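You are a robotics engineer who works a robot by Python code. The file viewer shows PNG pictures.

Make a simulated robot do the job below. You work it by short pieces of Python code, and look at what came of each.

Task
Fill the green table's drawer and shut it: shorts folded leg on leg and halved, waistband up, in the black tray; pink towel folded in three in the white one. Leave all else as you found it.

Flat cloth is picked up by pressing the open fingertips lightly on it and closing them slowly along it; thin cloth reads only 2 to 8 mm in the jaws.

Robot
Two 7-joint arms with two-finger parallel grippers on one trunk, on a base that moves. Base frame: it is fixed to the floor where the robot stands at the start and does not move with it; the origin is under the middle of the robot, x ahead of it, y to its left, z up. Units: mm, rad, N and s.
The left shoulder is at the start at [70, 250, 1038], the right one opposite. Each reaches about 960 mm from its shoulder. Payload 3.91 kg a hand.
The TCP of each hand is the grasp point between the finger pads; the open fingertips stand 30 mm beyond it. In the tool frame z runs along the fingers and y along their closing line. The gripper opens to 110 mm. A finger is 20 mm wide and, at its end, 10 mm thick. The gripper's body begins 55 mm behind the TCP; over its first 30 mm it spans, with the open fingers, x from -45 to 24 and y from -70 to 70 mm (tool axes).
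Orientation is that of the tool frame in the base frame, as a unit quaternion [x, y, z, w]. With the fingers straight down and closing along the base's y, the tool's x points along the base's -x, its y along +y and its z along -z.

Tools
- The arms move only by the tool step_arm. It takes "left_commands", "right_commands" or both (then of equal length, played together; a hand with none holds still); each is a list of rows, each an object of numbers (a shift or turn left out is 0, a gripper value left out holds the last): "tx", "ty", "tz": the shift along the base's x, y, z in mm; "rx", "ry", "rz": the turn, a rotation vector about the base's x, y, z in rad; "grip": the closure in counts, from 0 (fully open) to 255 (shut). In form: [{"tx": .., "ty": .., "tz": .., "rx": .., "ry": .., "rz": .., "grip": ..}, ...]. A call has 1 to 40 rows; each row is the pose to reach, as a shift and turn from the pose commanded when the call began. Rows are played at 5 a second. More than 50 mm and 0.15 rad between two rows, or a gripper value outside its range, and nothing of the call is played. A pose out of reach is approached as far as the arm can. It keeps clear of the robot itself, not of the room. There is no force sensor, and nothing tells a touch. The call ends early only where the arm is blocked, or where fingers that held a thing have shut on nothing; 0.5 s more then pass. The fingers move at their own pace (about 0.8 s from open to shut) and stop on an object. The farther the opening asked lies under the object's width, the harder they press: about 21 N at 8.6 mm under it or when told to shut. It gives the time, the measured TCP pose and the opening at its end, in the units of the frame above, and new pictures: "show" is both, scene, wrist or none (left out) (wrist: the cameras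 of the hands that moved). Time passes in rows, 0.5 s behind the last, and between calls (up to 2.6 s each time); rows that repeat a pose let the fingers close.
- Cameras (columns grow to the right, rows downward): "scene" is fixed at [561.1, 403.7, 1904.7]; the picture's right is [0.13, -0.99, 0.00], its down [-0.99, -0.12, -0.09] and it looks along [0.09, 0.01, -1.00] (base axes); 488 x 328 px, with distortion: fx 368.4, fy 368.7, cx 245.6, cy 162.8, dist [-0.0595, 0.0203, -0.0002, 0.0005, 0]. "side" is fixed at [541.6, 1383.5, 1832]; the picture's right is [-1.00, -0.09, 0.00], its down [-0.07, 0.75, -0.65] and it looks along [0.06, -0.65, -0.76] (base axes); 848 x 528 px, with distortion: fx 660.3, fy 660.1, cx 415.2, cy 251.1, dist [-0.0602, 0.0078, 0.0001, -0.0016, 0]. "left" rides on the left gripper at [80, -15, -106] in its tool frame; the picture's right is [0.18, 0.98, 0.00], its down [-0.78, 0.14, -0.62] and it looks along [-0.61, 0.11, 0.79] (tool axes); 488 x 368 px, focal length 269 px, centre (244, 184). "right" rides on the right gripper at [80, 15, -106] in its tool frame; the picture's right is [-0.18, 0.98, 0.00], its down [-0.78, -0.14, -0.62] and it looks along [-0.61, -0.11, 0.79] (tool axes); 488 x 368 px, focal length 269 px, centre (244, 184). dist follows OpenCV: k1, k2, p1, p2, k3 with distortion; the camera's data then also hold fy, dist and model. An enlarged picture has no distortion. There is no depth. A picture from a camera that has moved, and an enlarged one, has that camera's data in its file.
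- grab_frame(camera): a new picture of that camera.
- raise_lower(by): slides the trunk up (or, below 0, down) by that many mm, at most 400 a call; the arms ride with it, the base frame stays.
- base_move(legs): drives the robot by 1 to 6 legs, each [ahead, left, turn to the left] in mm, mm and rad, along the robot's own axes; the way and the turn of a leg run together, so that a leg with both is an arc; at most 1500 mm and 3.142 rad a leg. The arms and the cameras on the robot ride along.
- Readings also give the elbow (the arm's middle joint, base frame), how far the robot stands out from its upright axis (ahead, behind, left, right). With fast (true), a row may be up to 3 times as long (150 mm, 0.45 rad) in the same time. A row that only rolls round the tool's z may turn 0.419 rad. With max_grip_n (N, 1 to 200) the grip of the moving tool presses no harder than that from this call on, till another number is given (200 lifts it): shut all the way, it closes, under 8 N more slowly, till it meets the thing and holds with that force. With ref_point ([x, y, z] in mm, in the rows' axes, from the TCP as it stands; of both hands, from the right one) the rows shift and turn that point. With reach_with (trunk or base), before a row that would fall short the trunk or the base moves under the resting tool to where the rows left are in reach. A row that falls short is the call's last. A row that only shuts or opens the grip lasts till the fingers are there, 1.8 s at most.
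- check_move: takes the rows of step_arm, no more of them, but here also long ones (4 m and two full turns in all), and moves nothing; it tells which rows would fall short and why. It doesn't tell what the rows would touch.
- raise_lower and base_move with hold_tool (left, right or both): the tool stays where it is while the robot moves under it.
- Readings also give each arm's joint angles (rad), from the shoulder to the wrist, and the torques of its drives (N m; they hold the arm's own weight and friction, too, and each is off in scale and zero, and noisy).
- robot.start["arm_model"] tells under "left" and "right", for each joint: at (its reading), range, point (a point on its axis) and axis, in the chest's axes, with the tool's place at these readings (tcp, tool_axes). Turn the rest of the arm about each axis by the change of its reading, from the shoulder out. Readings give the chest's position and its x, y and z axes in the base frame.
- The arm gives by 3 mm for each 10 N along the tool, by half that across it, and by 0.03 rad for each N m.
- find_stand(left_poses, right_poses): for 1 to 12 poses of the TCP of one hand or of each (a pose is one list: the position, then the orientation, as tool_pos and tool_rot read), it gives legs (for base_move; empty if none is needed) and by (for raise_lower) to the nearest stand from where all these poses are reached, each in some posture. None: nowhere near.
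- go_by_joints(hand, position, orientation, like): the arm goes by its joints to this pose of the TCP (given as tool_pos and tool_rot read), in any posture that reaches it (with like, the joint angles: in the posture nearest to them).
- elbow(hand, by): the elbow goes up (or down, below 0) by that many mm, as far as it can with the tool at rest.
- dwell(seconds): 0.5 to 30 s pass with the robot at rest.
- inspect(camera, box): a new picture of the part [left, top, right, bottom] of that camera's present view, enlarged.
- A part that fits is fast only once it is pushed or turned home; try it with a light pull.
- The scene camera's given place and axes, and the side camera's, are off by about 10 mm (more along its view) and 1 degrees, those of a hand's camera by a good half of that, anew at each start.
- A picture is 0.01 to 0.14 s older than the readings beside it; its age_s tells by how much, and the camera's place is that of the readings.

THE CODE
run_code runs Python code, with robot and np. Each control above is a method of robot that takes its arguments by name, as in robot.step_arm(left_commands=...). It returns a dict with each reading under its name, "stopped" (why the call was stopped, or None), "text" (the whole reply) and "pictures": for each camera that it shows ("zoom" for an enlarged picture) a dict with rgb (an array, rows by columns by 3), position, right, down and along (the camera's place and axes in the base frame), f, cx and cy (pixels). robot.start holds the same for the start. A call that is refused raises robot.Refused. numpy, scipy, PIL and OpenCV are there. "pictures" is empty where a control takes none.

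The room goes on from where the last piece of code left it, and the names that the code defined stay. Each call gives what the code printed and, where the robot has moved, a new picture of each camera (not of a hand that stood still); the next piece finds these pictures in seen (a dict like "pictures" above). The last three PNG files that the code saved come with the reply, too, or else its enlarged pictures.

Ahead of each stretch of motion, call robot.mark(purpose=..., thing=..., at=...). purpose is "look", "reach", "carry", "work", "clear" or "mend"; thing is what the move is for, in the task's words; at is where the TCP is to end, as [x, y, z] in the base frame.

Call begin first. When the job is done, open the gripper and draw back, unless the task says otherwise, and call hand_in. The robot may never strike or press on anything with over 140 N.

Request:
begin()

```text
The code runs in /workdir/runs/start0.
clock: 0.0
left_tool_pos: [426.5, 465.5, 1007.7]
left_tool_rot: [-0.001, 1.0, -0.003, 0.0]
left_opening: 110.0
left_joint angles: [2.606, 1.435, -2.225, 2.021, 1.852, -1.845, 0.585]
left_joint torques: [13.12, -19.38, 12.79, -3.08, 0.15, -0.11, 0.06]
left_elbow: [116.0, 643.9, 1092.2]
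right_tool_pos: [589.7, -66.5, 988.4]
right_tool_rot: [-0.001, 1.0, 0.001, -0.002]
right_opening: 110.0
right_joint angles: [1.836, 0.435, -1.566, 1.6, -1.325, 1.677, -1.965]
right_joint torques: [22.91, -0.43, 8.69, -2.5, 0.07, 0.26, -0.08]
right_elbow: [428.1, -400.0, 1135.0]
trunk travel left (down, up): [-473.0, 467.0]
robot x, y, heading: [2.6, 0.4, 0.005]
stands out: [640.0, 290.0, 720.0, 460.0]
chest position: [3.6, 1.4, 1037.9]
chest axes: [[1.0, 0.0, -0.0034], [0.0, 1.0, -0.0014], [0.0034, 0.0014, 1.0]]
at 0 s; pictures: scene, right, left, side
```

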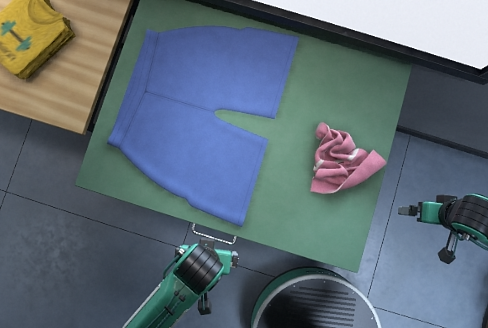

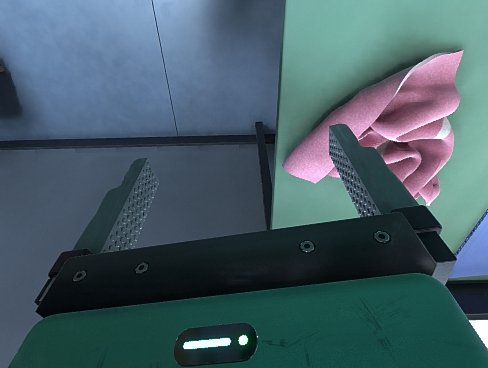

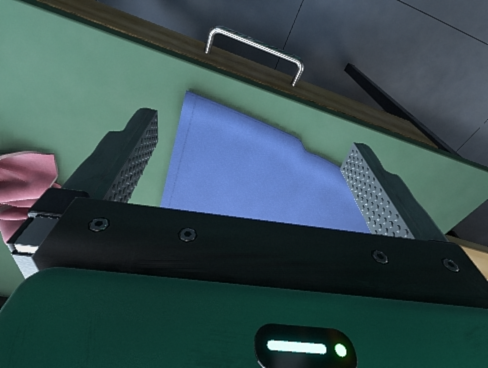

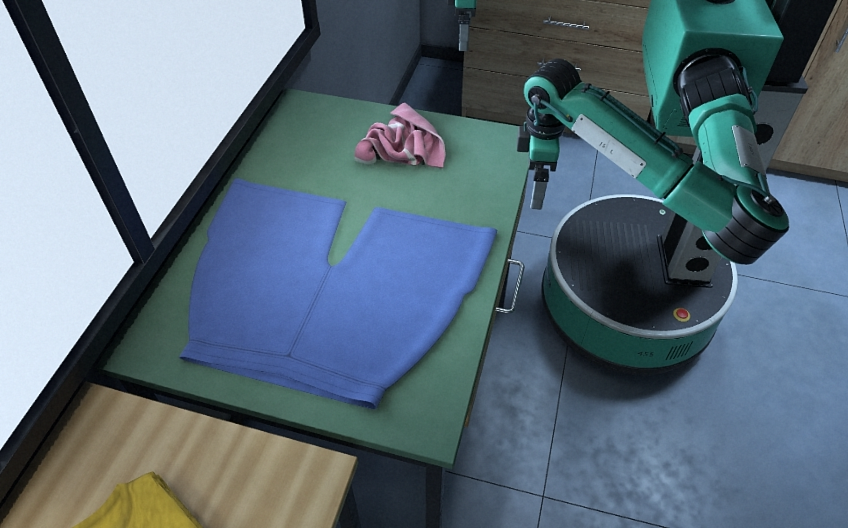

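```python
import json, cv2
from PIL import Image
print(robot.start.keys())
for k,v in robot.start.items():
    if k not in ('pictures','text'): print(k, v)
for c,p in robot.start['pictures'].items():
    print(c,{k:(v if k!='rgb' else v.shape) for k,v in p.items()})
r=robot.inspect(camera='scene', box=[290,100,410,220]); Image.fromarray(r['pictures']['zoom']['rgb']).save('z1.png')
print({k:(v if k!='rgb' else v.shape) for k,v in r['pictures']['zoom'].items()})
r=robot.inspect(camera='side', box=[330,80,480,190]); Image.fromarray(r['pictures']['zoom']['rgb']).save('z2.png')
r=robot.inspect(camera='scene', box=[60,0,330,270]); Image.fromarray(r['pictures']['zoom']['rgb']).save('z3.png')
```

```text
dict_keys(['stopped', 'text', 'clock', 'left_tool_pos', 'left_tool_rot', 'left_opening', 'left_joint angles', 'left_joint torques', 'left_elbow', 'right_tool_pos', 'right_tool_rot', 'right_opening', 'right_joint angles', 'right_joint torques', 'right_elbow', 'trunk travel left (down, up)', 'robot x, y, heading', 'stands out', 'chest position', 'chest axes', 'pictures', 'arm_model'])
stopped None
clock 0.0
left_tool_pos [426.5, 465.5, 1007.7]
left_tool_rot [-0.001, 1.0, -0.003, 0.0]
left_opening 110.0
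left_joint angles [2.606, 1.435, -2.225, 2.021, 1.852, -1.845, 0.585]
left_joint torques [13.12, -19.38, 12.79, -3.08, 0.15, -0.11, 0.06]
left_elbow [116.0, 643.9, 1092.2]
right_tool_pos [589.7, -66.5, 988.4]
right_tool_rot [-0.001, 1.0, 0.001, -0.002]
right_opening 110.0
right_joint angles [1.836, 0.435, -1.566, 1.6, -1.325, 1.677, -1.965]
right_joint torques [22.91, -0.43, 8.69, -2.5, 0.07, 0.26, -0.08]
right_elbow [428.1, -400.0, 1135.0]
trunk travel left (down, up) [-473.0, 467.0]
robot x, y, heading [2.6, 0.4, 0.005]
stands out [640.0, 290.0, 720.0, 460.0]
chest position [3.6, 1.4, 1037.9]
chest axes [[1.0, 0.0, -0.0034], [0.0, 1.0, -0.0014], [0.0034, 0.0014, 1.0]]
arm_model {'left': {'at': [2.60508, 1.43484, -2.22529, 2.02179, 1.85197, -1.84534, 0.58538], 'range': [[-1.15192, 2.96706], [-0.40143, 2.56563], [-2.56563, 2.56563], [0.03491, 2.51327], [-2.86234, 2.86234], [-2.00713, 2.00713], [-3.00197, 3.00197]], 'point': [[66.5, 173.0, 0.8], [66.5, 248.6, 0.9], [74.8, 367.4, 15.1], [112.5, 642.6, 55.5], [216.7, 596.9, 93.9], [418.3, 463.8, 164.1], [418.7, 463.5, 109.1]], 'axis': [[0.0, -1.0, -0.0014], [-0.8612, -0.0007, 0.5082], [-0.0689, -0.9906, -0.1182], [0.3767, 0.0838, -0.9225], [-0.8013, 0.5291, -0.2792], [-0.551, -0.8345, -0.0001], [-0.0071, 0.0046, 1.0]], 'slides': [False, False, False, False, False, False, False], 'tcp': [419.7, 462.9, -25.9], 'tool_axes': [[-1.0, -0.0019, -0.0071], [-0.0018, 1.0, -0.0046], [0.0071, -0.0046, -1.0]]}, 'right': {'at': [1.83539, 0.43494, -1.56486, 1.59977, -1.32505, 1.67744, -1.96454], 'range': [[-1.15192, 2.96706], [-0.40143, 2.56563], [-2.56563, 2.56563], [0.03491, 2.51327], [-2.86234, 2.86234], [-2.00713, 2.00713], [-3.00197, 3.00197]], 'point': [[66.5, -175.8, 0.3], [66.5, -251.4, 0.2], [171.4, -302.0, 29.0], [424.4, -402.0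, 98.4], [487.0, -301.1, 116.5], [582.5, -70.0, 144.5], [582.6, -69.8, 89.5]], 'axis': [[0.0, -1.0, -0.0014], [0.2648, 0.0013, -0.9643], [0.8745, -0.4217, 0.2396], [-0.2672, -0.0066, 0.9636], [0.3793, 0.9185, 0.1115], [-0.9242, 0.3818, -0.0011], [0.003, 0.0043, -1.0]], 'slides': [False, False, False, False, False, False, False], 'tcp': [583.0, -69.2, -45.5], 'tool_axes': [[-1.0, -0.0019, -0.003], [-0.002, 1.0, 0.0043], [0.003, 0.0043, -1.0]]}}
scene {'position': array([ 561.1,  403.7, 1904.7]), 'right': array([ 0.1253, -0.9921,  0.    ]), 'down': array([-0.9877, -0.1248, -0.0942]), 'along': array([ 0.0935,  0.0118, -0.9956]), 'f': 368.4, 'cx': 245.6, 'cy': 162.8, 'fy': 368.7, 'dist': array([-0.0595,  0.0203, -0.0002,  0.0005,  0.    ]), 'model': 'radial', 'age_s': 0.074, 'rgb': (328, 488, 3)}
right {'position': array([ 510.4,  -51.9, 1095. ]), 'right': array([0.1767, 0.9842, 0.0021]), 'down': array([ 0.7776, -0.1408,  0.6128]), 'along': array([ 0.6035, -0.1067, -0.7903]), 'f': 269.2, 'cx': 244.0, 'cy': 184.0, 'age_s': 0.039, 'rgb': (368, 488, 3)}
left {'position': array([ 346.8,  451.1, 1113.2]), 'right': array([-0.1798,  0.9836, -0.0064]), 'down': array([0.7746, 0.1456, 0.6154]), 'along': array([ 0.6062,  0.1057, -0.7882]), 'f': 269.2, 'cx': 244.0, 'cy': 184.0, 'age_s': 0.037, 'rgb': (368, 488, 3)}
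side {'position': array([ 541.6, 1383.5, 1832. ]), 'right': array([-0.9956, -0.0942,  0.    ]), 'down': array([-0.0714,  0.7548, -0.652 ]), 'along': array([ 0.0614, -0.6491, -0.7582]), 'f': 660.3, 'cx': 415.2, 'cy': 251.1, 'fy': 660.1, 'dist': array([-0.0602,  0.0078,  0.0001, -0.0016,  0.    ]), 'model': 'radial', 'age_s': 0.092, 'rgb': (528, 848, 3)}
{'position': array([ 561.1,  403.7, 1904.7]), 'right': array([ 0.1253, -0.9921,  0.    ]), 'down': array([-0.9877, -0.1248, -0.0942]), 'along': array([ 0.0935,  0.0118, -0.9956]), 'f': 993.6, 'cx': -40.4, 'cy': 171.3, 'age_s': 0.074, 'rgb': (327, 488, 3)}
at 0 s; pictures: z1.png, z2.png, z3.png
```

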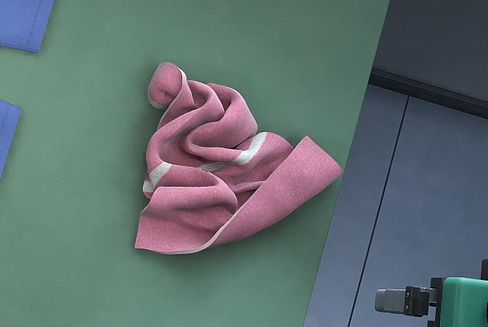

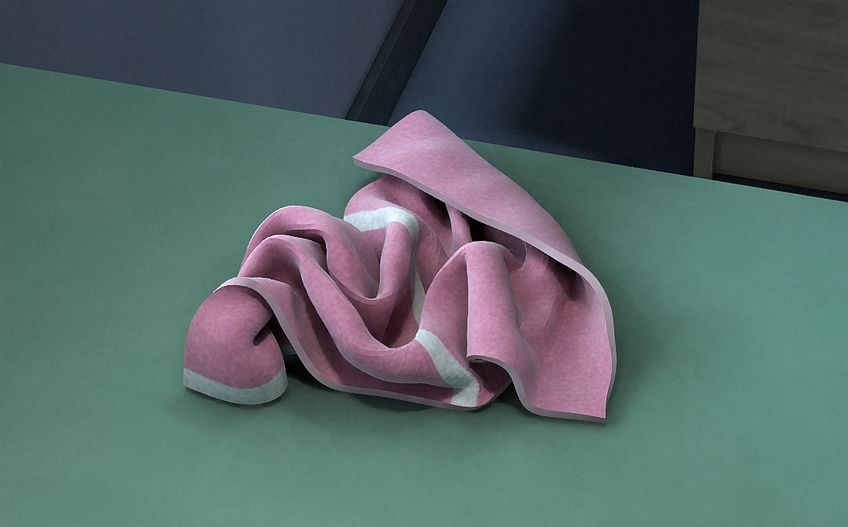

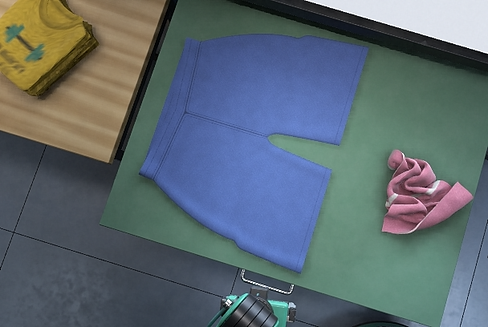

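```python
from scipy.spatial.transform import Rotation as R
def ray(p,u,v):
    f=p['f']; fy=p.get('fy',f)
    if 'dist' in p and p['dist'] is not None:
        K=np.array([[f,0,p['cx']],[0,fy,p['cy']],[0,0,1.]])
        x,y=cv2.undistortPoints(np.array([[[u,v]]],float),K,np.array(p['dist'],float))[0,0]
    else:
        x=(u-p['cx'])/f; y=(v-p['cy'])/fy
    d=x*np.array(p['right'])+y*np.array(p['down'])+np.array(p['along'])
    return np.array(p['position'],float), d/np.linalg.norm(d)
def onz(p,u,v,z):
    o,d=ray(p,u,v); return o+d*(z-o[2])/d[2]
def tri(*obs):
    A=np.zeros((3,3));b=np.zeros(3);rs=[]
    for p,u,v in obs:
        o,d=ray(p,u,v);M=np.eye(3)-np.outer(d,d);A+=M;b+=M@o;rs.append((o,M))
    X=np.linalg.solve(A,b)
    return X,[round(float(np.linalg.norm(M@(X-o))),1) for o,M in rs]
def proj(p,X):
    d=np.array(X,float)-p['position']
    x=d@p['right']/(d@p['along']); y=d@p['down']/(d@p['along'])
    if 'dist' in p and p['dist'] is not None:
        k1,k2,p1,p2,k3=p['dist']; r2=x*x+y*y
        s=1+k1*r2+k2*r2*r2+k3*r2**3
        x,y=x*s+2*p1*x*y+p2*(r2+2*x*x), y*s+p1*(r2+2*y*y)+2*p2*x*y
    return np.array([p['cx']+p['f']*x,p['cy']+p.get('fy',p['f'])*y])
np.set_printoptions(precision=1,suppress=True)
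S0=robot.start['pictures']
def big(p,name,k=2):
    im=Image.fromarray(p['rgb']); im.resize((im.width*k,im.height*k),Image.BICUBIC).save(name)
sc,sd,L,Rr=S0['scene'],S0['side'],S0['left'],S0['right']
for n,a,b in [('near-left corner',(76,184),(452,464)),('far right corner',(412,65),(288,90)),('near leg outer',(243,225),(497,229)),('near leg inner',(267,139),(376,208)),('far leg inner',(275,117),(346,201)),('far leg outer',(298,37),(233,180)),('waist near',(108,142),(376,406)),('waist far',(147,30),(181,356)),('crotch',(214,112),(331,265))]:
    print(n,tri((sc,*a),(sd,*b)))
print(tri((sc,243,225),(sd,497,229),(L,189,90)))
print(tri((sc,243,225),(L,189,90)),tri((sd,497,229),(L,189,90)))
big(sc,'a.png',3); big(sd,'b.png',2); big(L,'c.png',3)
```

```text
near-left corner (array([528.8, 934.4, 767.7]), [6.7, 6.7])
far right corner (array([1037.3,  -74.4,  767.4]), [11.3, 11.3])
near leg outer (array([467.1, 401.3, 777.1]), [11.1, 11.1])
near leg inner (array([737.4, 360.6, 777.1]), [11.1, 11.1])
far leg inner (array([808.5, 344.2, 777. ]), [11.7, 11.7])
far leg outer (array([1078.8,  301.6,  779.5]), [8.3, 8.3])
waist near (array([669. , 847.7, 784. ]), [8.0, 8.0])
waist far (array([1041.7,  782. ,  785.4]), [7.2, 7.2])
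crotch (array([804.5, 534.4, 778.2]), [7.5, 7.5])
(array([468.3, 402.4, 780.2]), [10.2, 12.1, 2.1])
(array([477.1, 400.6, 763.3]), [0.6, 0.6]) (array([461.6, 406.9, 789.1]), [6.0, 6.0])
at 0 s; pictures: a.png, b.png, c.png
```

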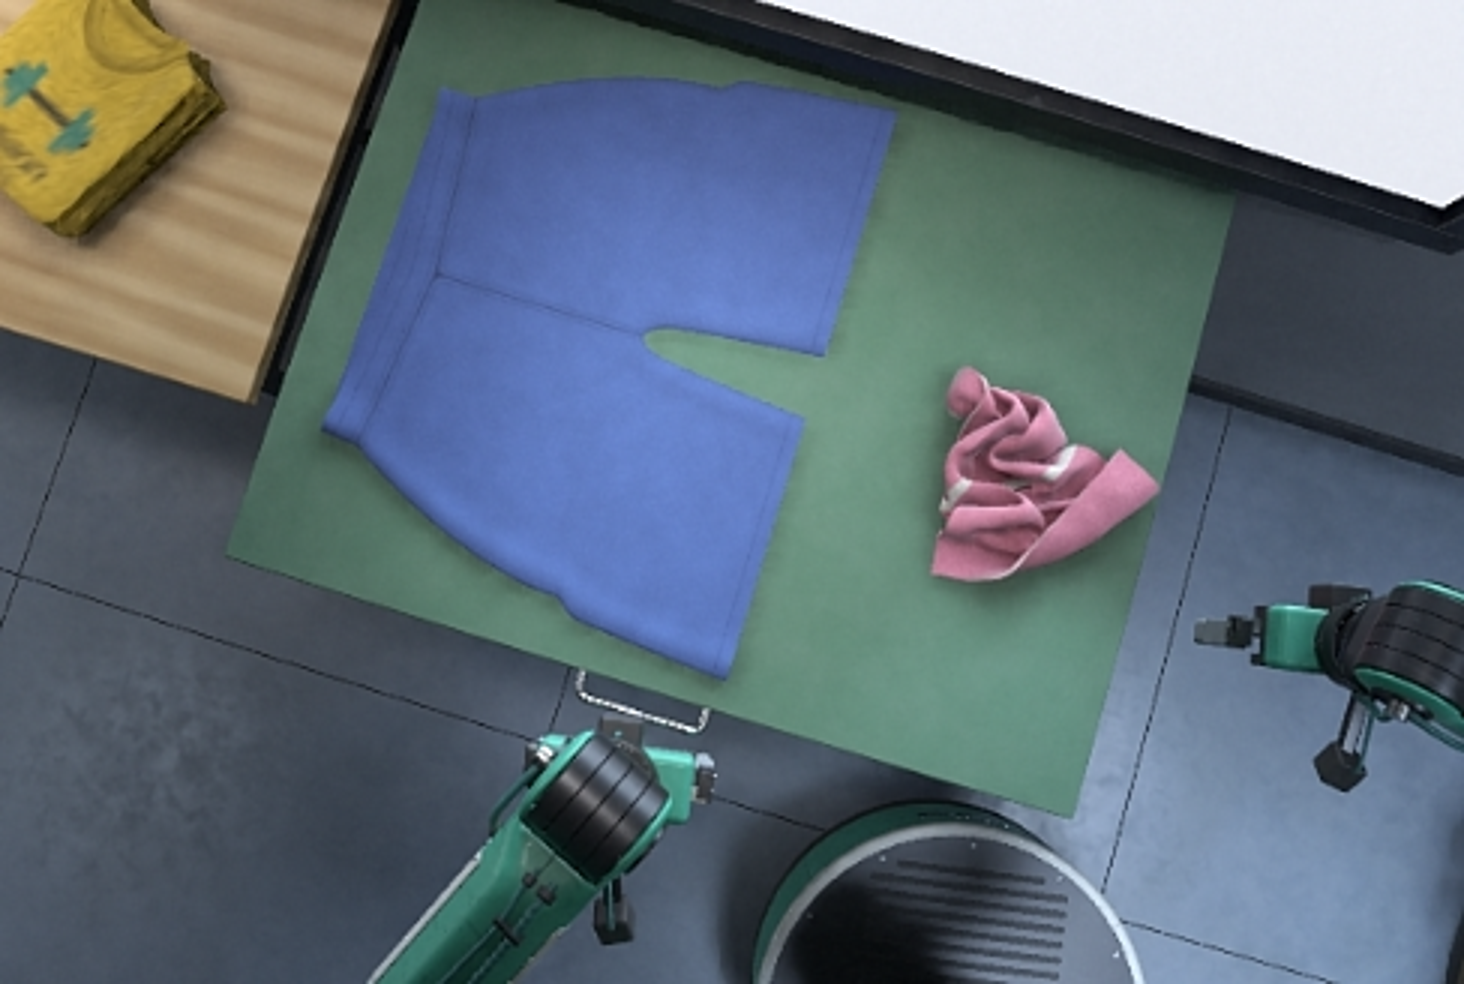

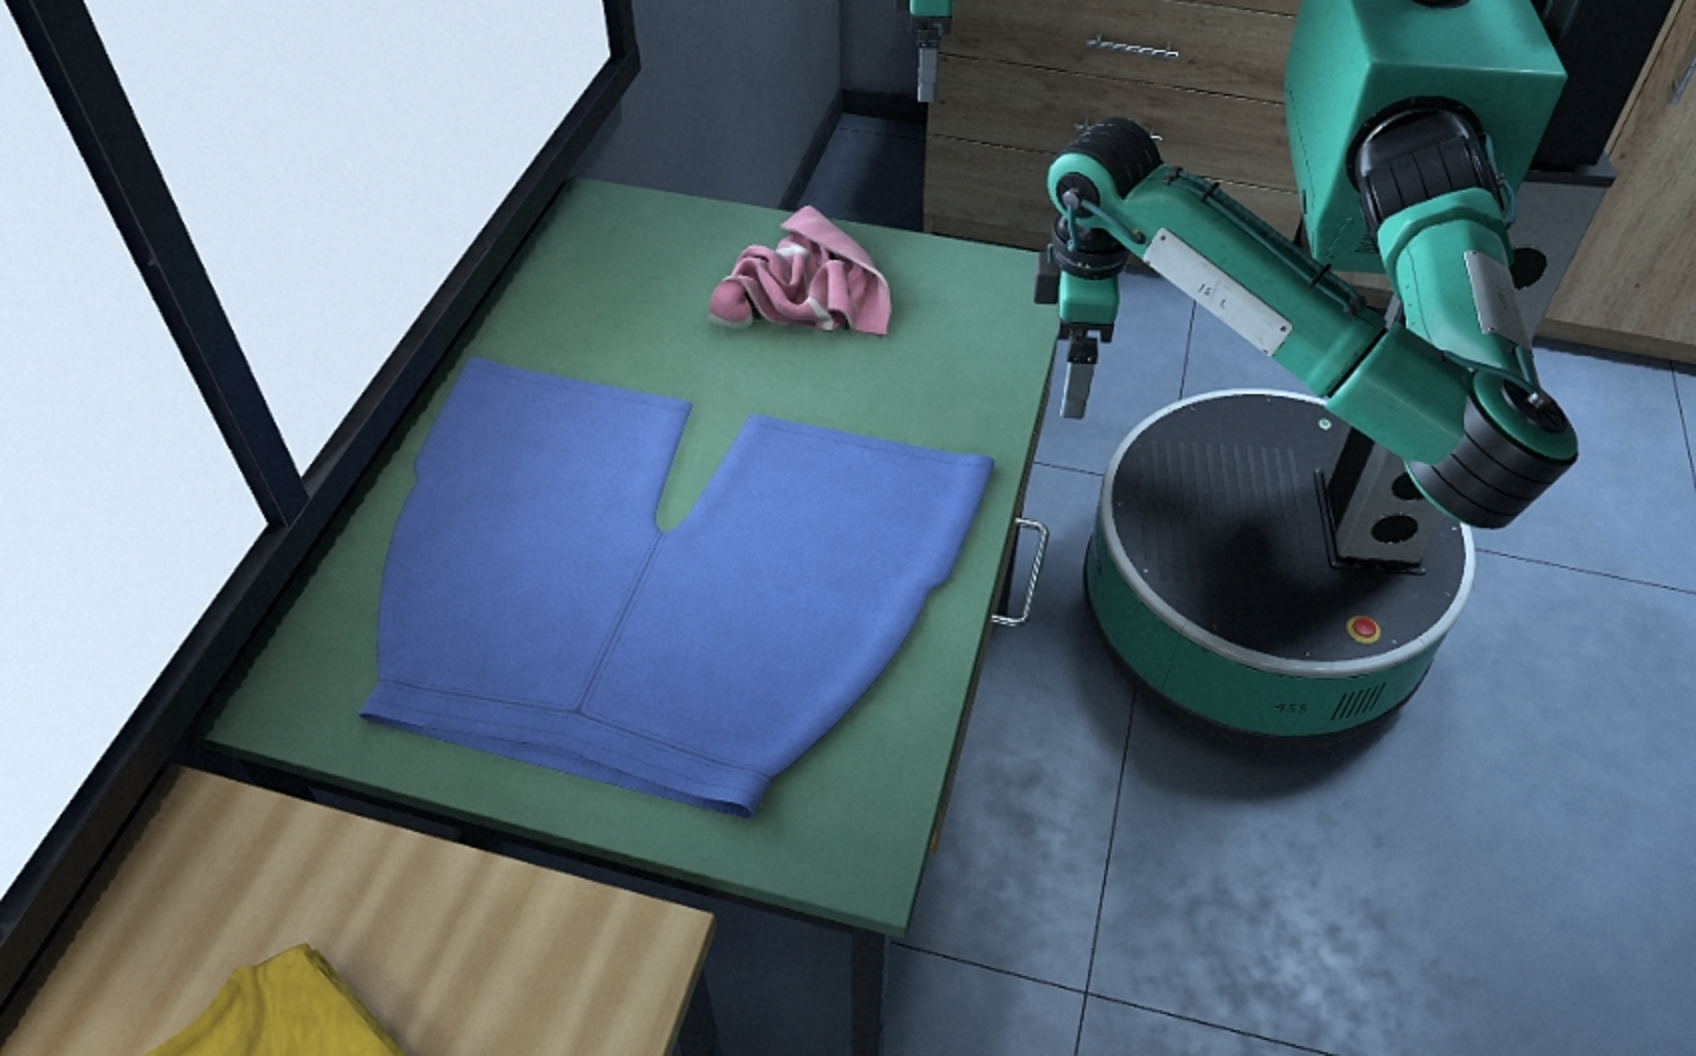

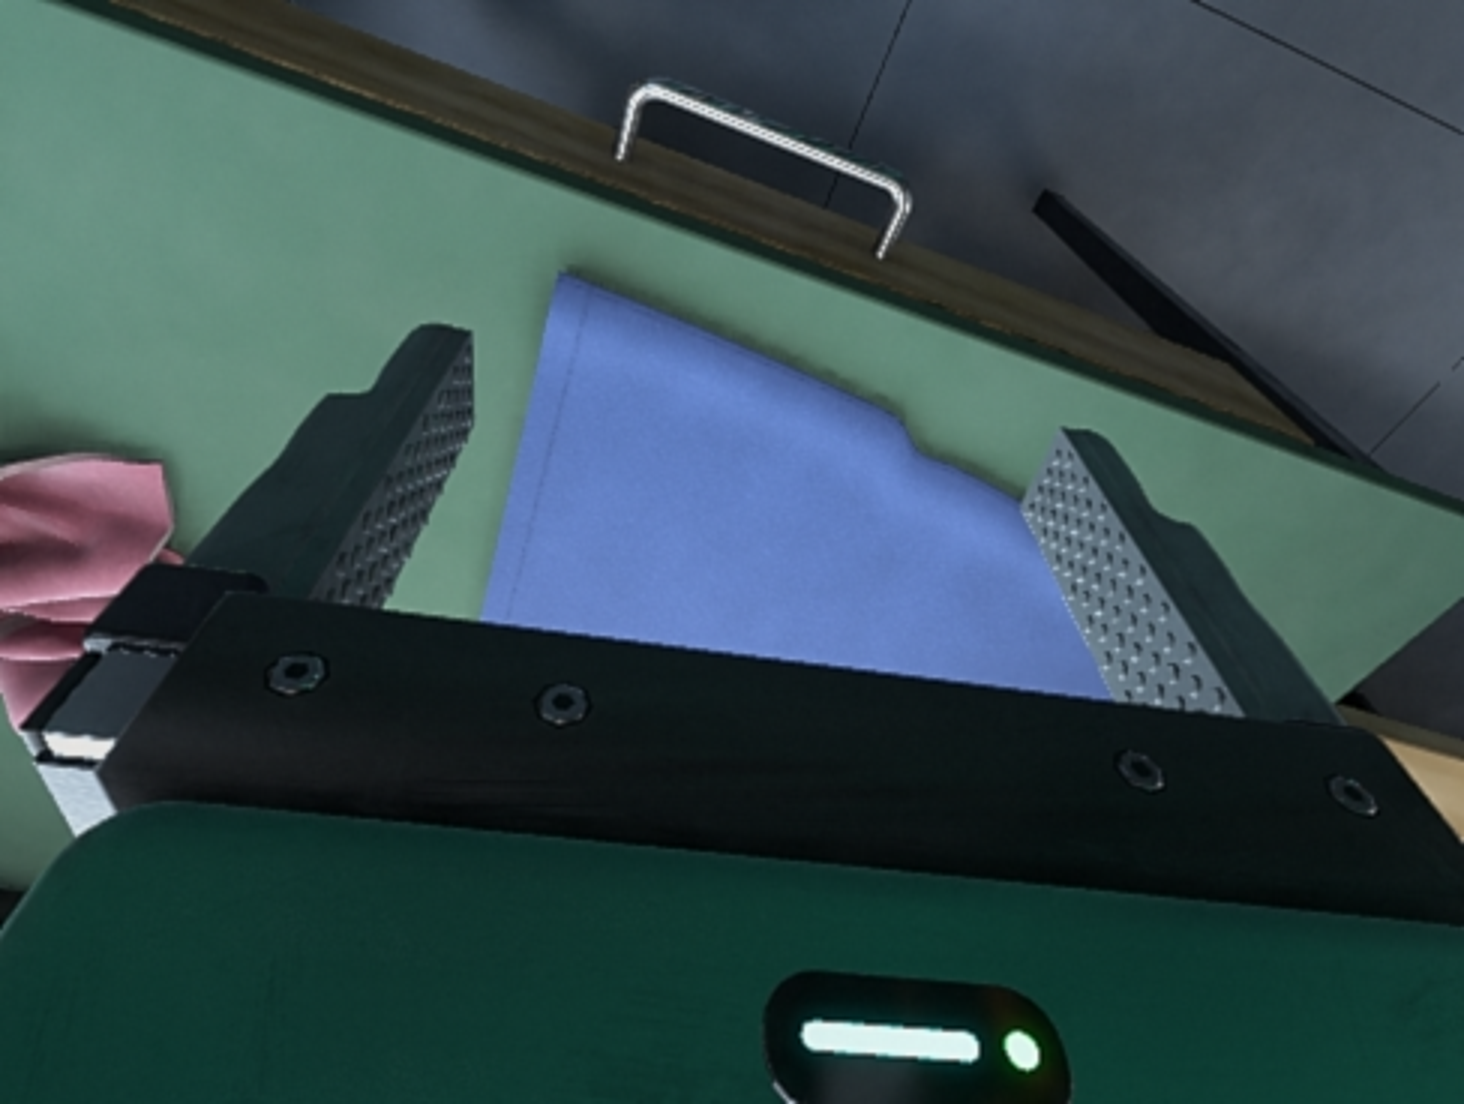

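```python
Z={}
def zoom(cam,box,name,k=2):
    r=robot.inspect(camera=cam, box=box); p=r['pictures']['zoom']; p['cam']=cam; Z[name]=p
    im=Image.fromarray(p['rgb']); im.resize((im.width*k,im.height*k),Image.BICUBIC).save(name+'.png'); print(name,p['rgb'].shape,p['f'],p['cx'],p['cy'])
    return p
zoom('side',[440,130,620,330],'sdA')
zoom('scene',[170,200,270,270],'scA',3)
zoom('scene',[340,170,488,280],'scB',3)
```

```text
sdA (527, 848, 3) 1723.9 121.6 319.1
scA (327, 488, 3) 1703.7 363.5 -172.0
scB (327, 488, 3) 1067.1 -253.8 -21.1
at 0 s; pictures: sdA.png, scA.png, scB.png
```

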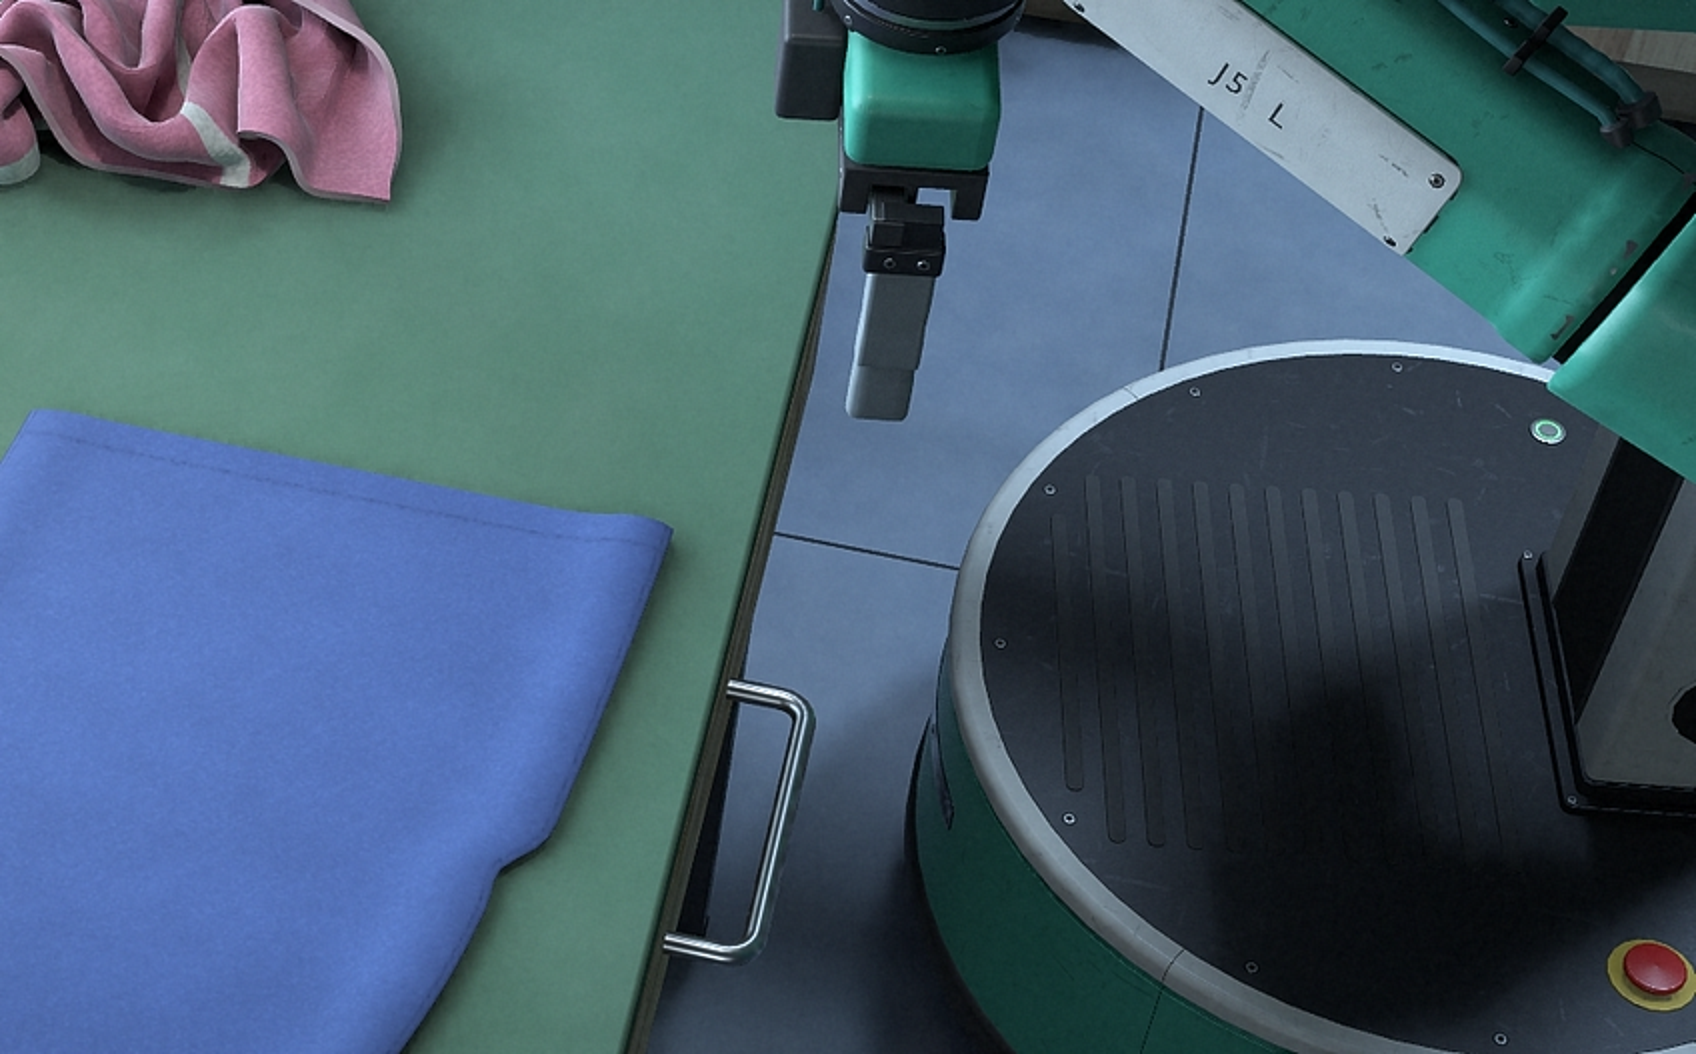

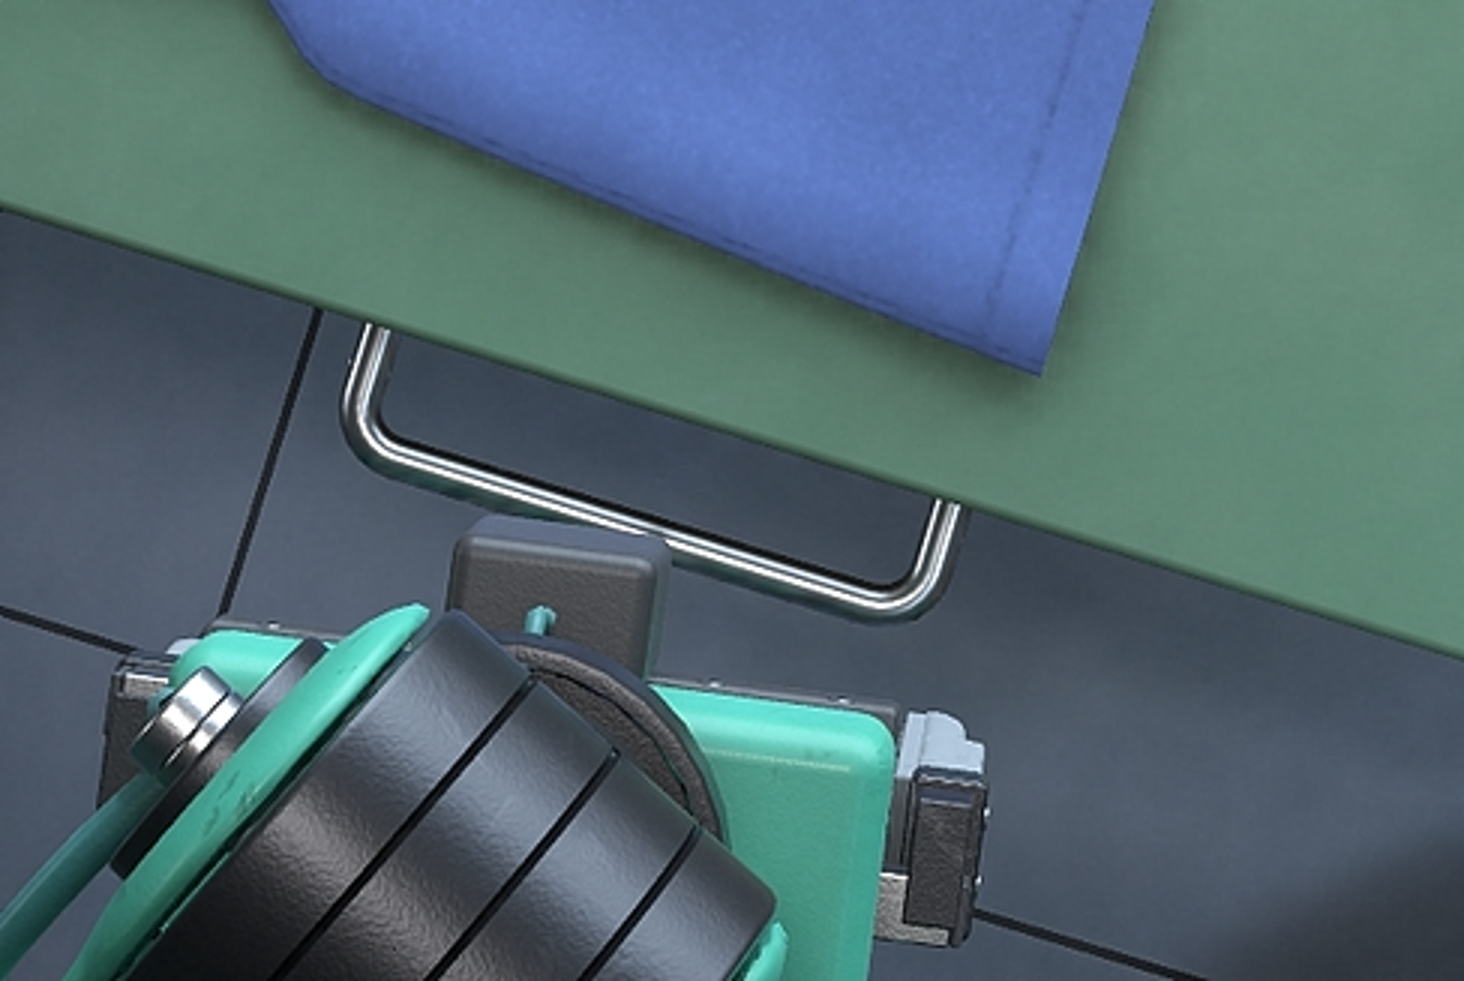

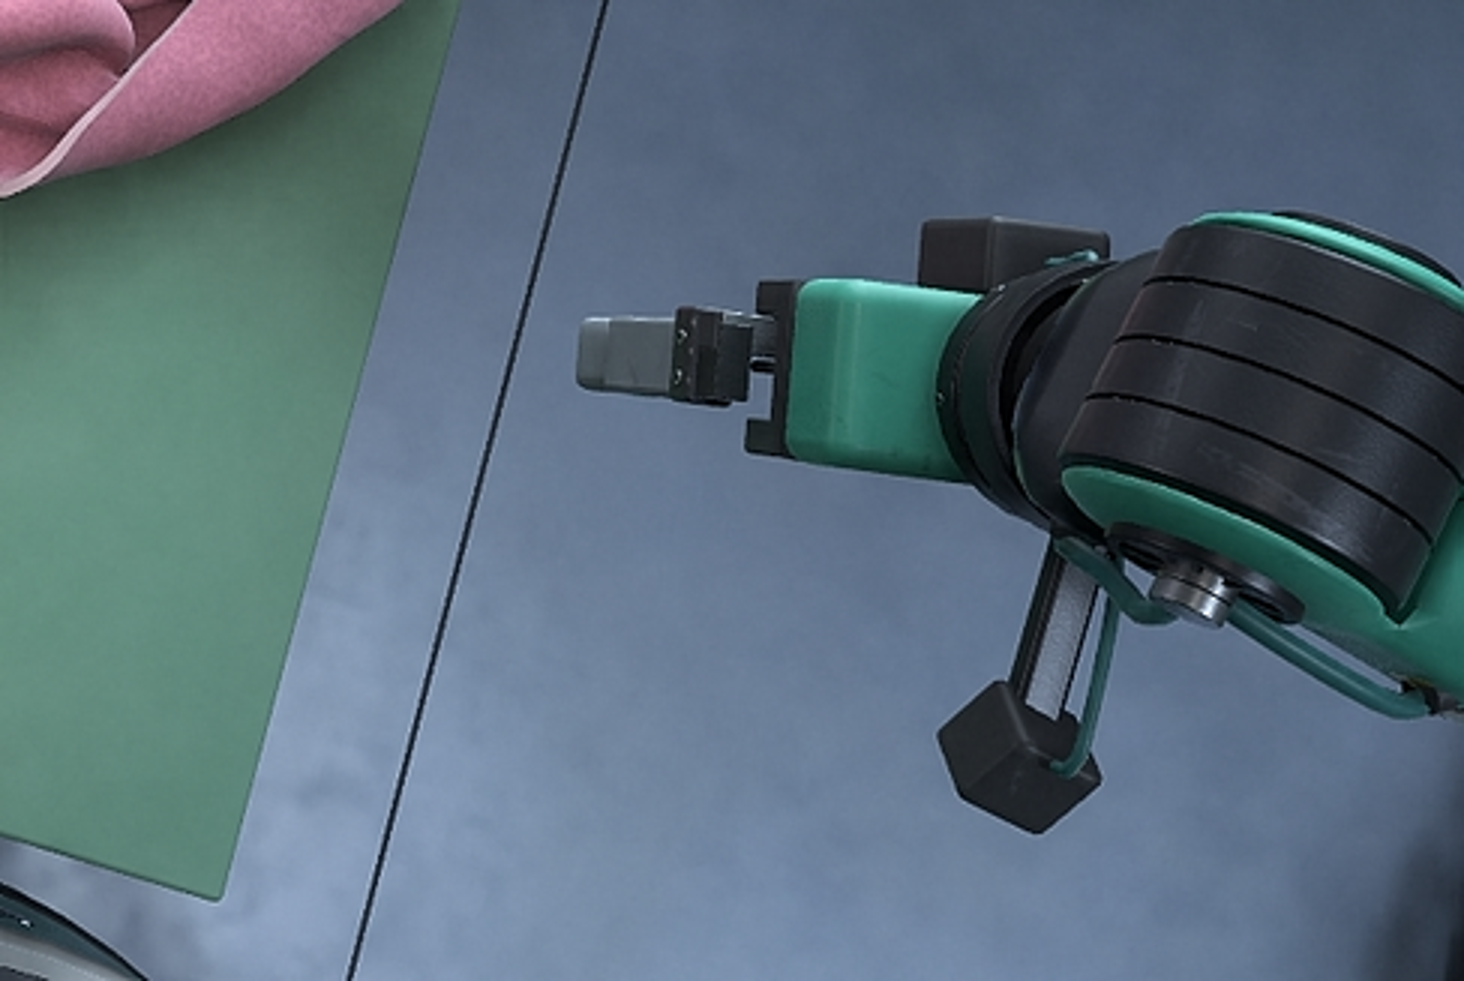

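```python
zoom('side',[250,0,550,190],'sdB')
zoom('side',[80,300,480,528],'sdC')
zoom('scene',[60,10,200,200],'scC',3)
```

```text
sdB (527, 848, 3) 1801.6 465.3 693.5
sdC (527, 848, 3) 1369.9 711.4 -71.9
scC (327, 488, 3) 621.8 433.5 263.6
at 0 s; pictures: sdB.png, sdC.png, scC.png
```

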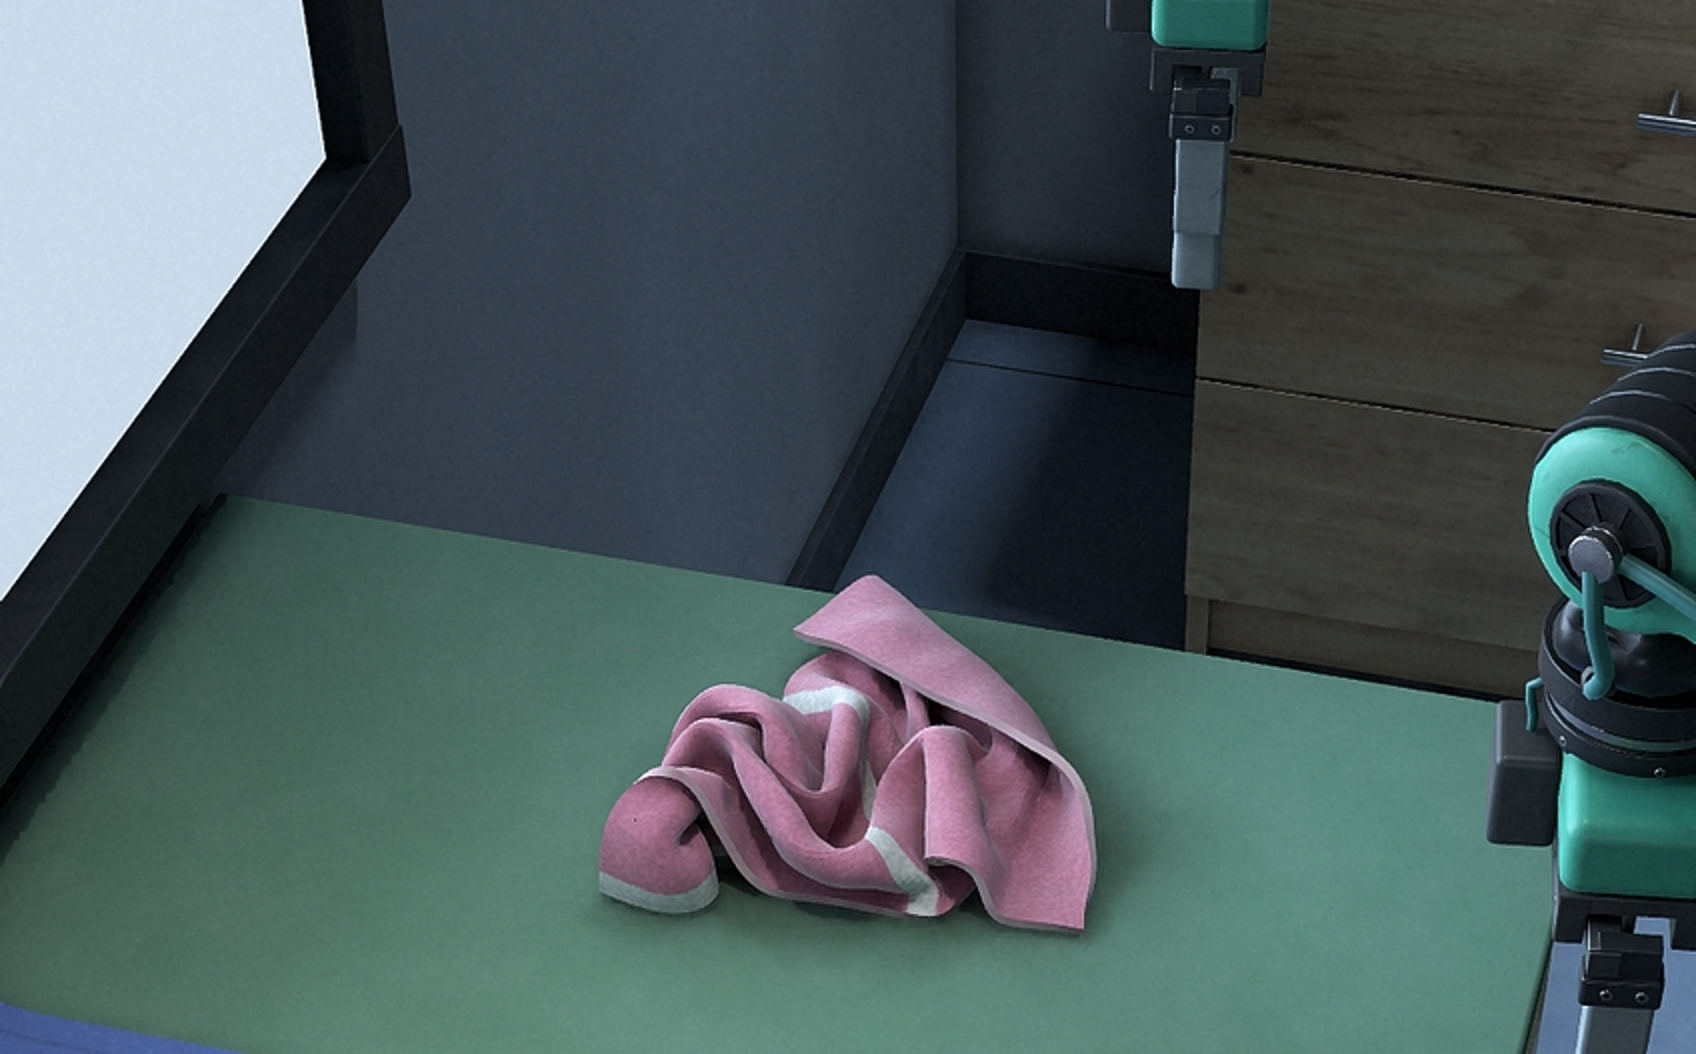

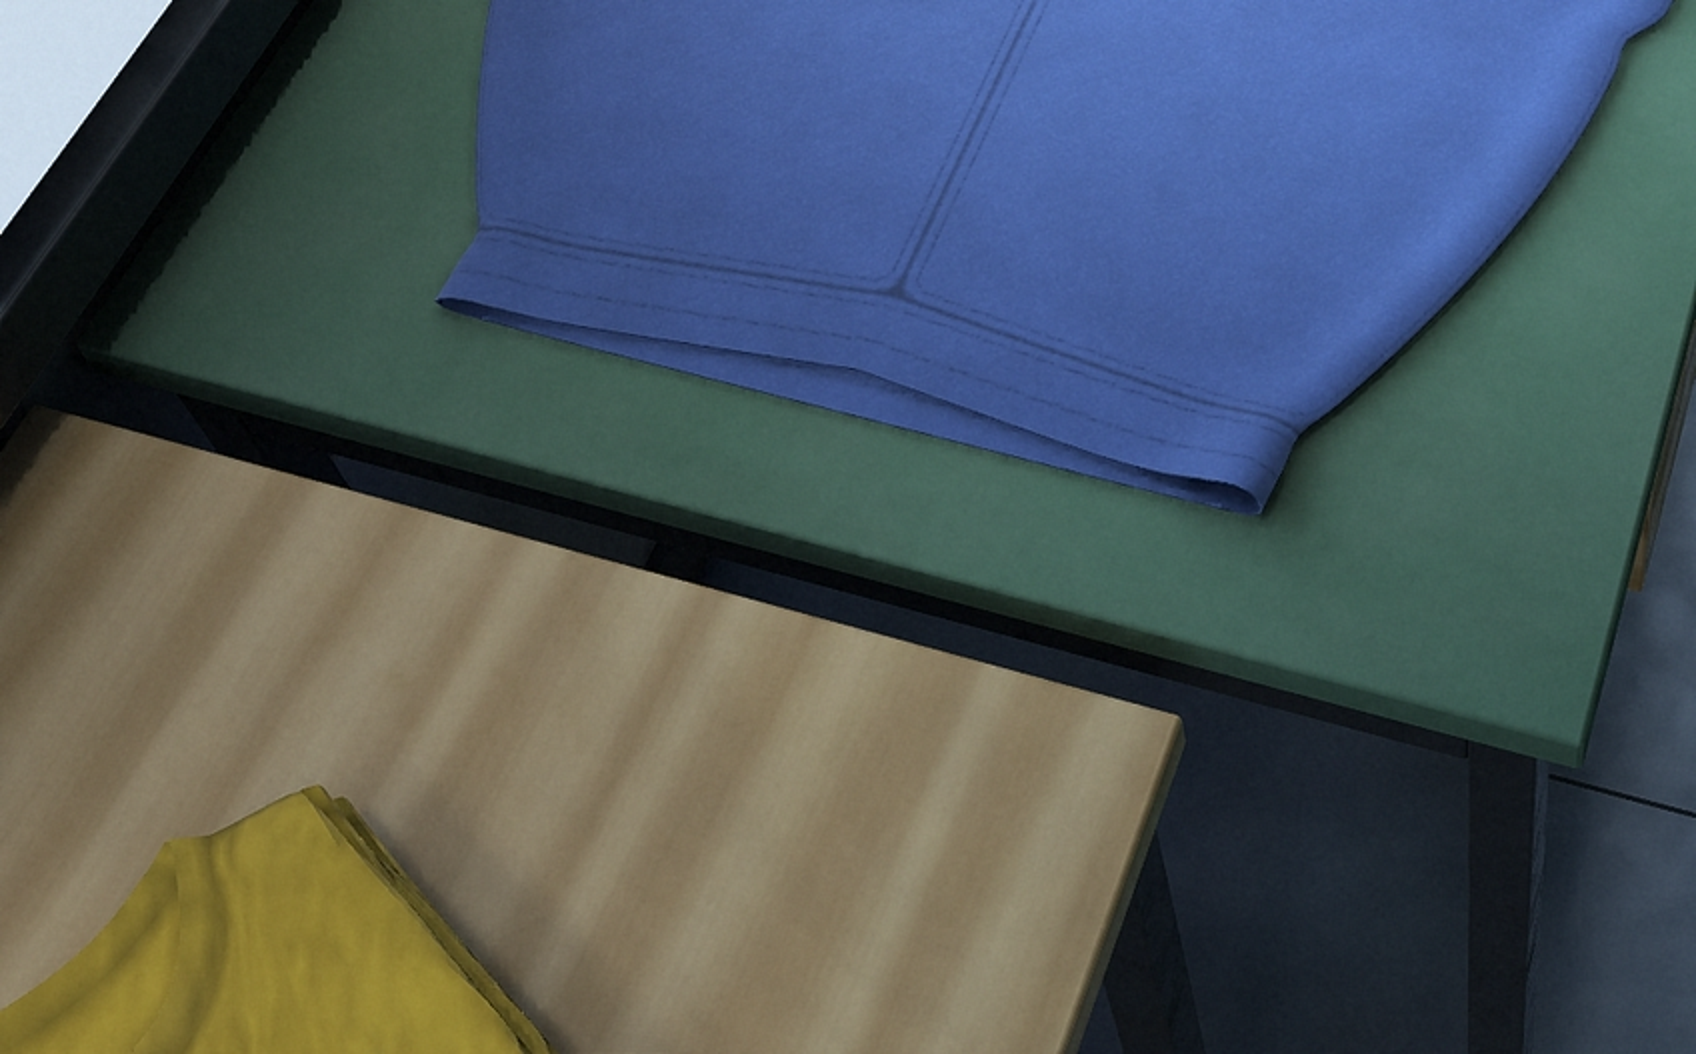

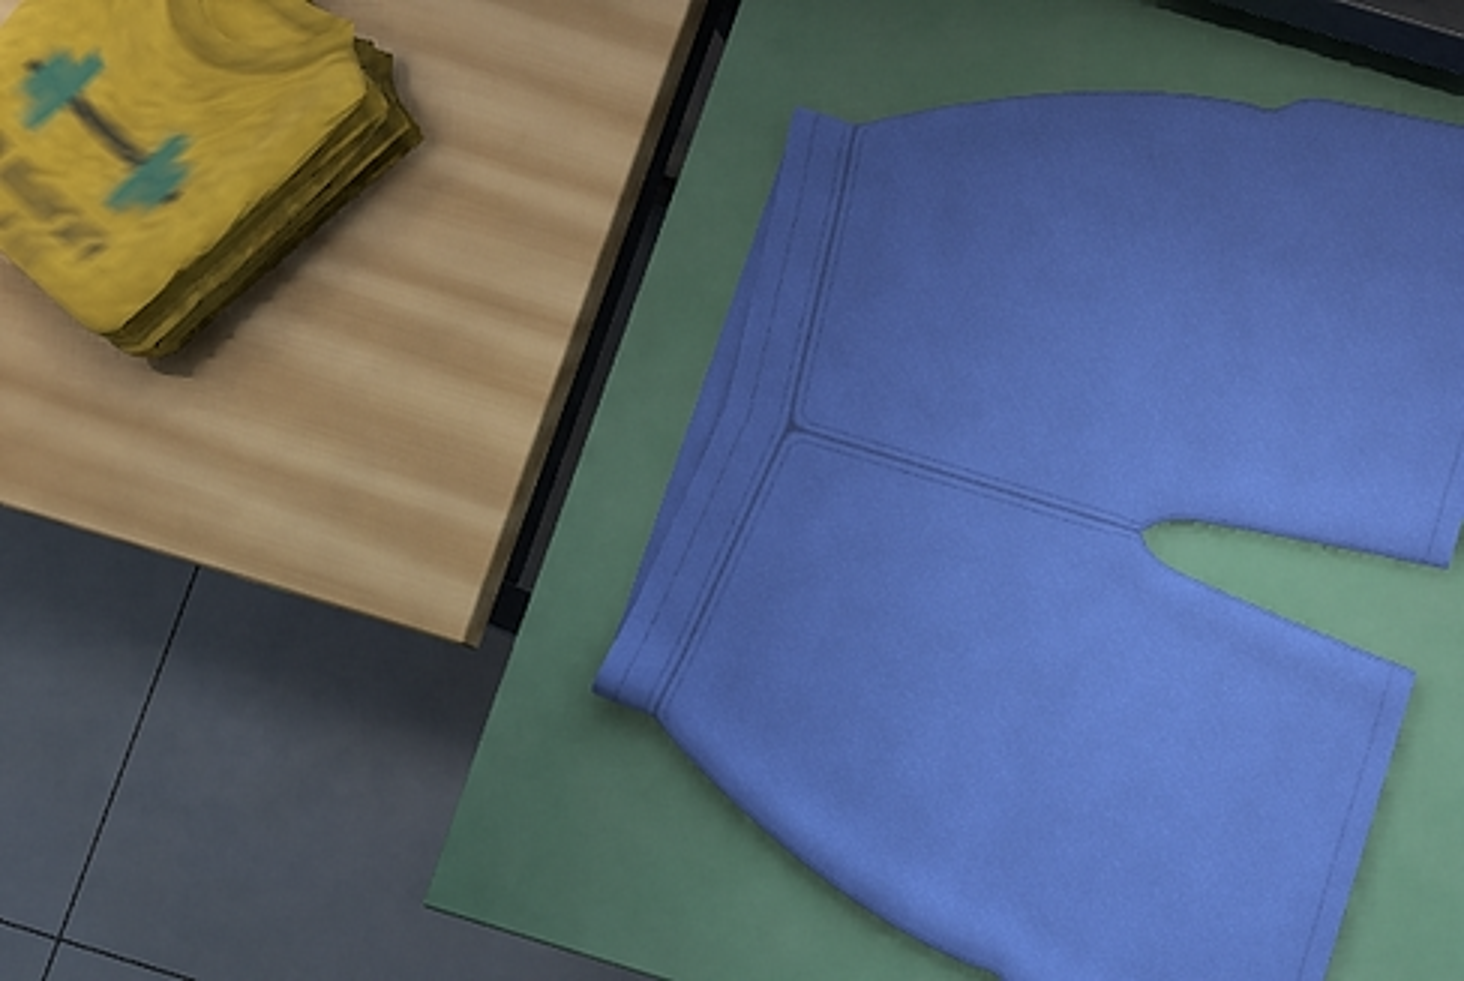

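```python
zoom('scene',[200,20,430,200],'scD',3)
zoom('left',[130,10,380,180],'lA',3)
zoom('right',[270,30,488,240],'rA',3)
```

```text
scD (327, 488, 3) 657.9 117.0 260.0
lA (368, 488, 3) 525.5 222.5 357.7
rA (368, 488, 3) 471.8 60.4 269.9
at 0 s; pictures: scD.png, lA.png, rA.png
```

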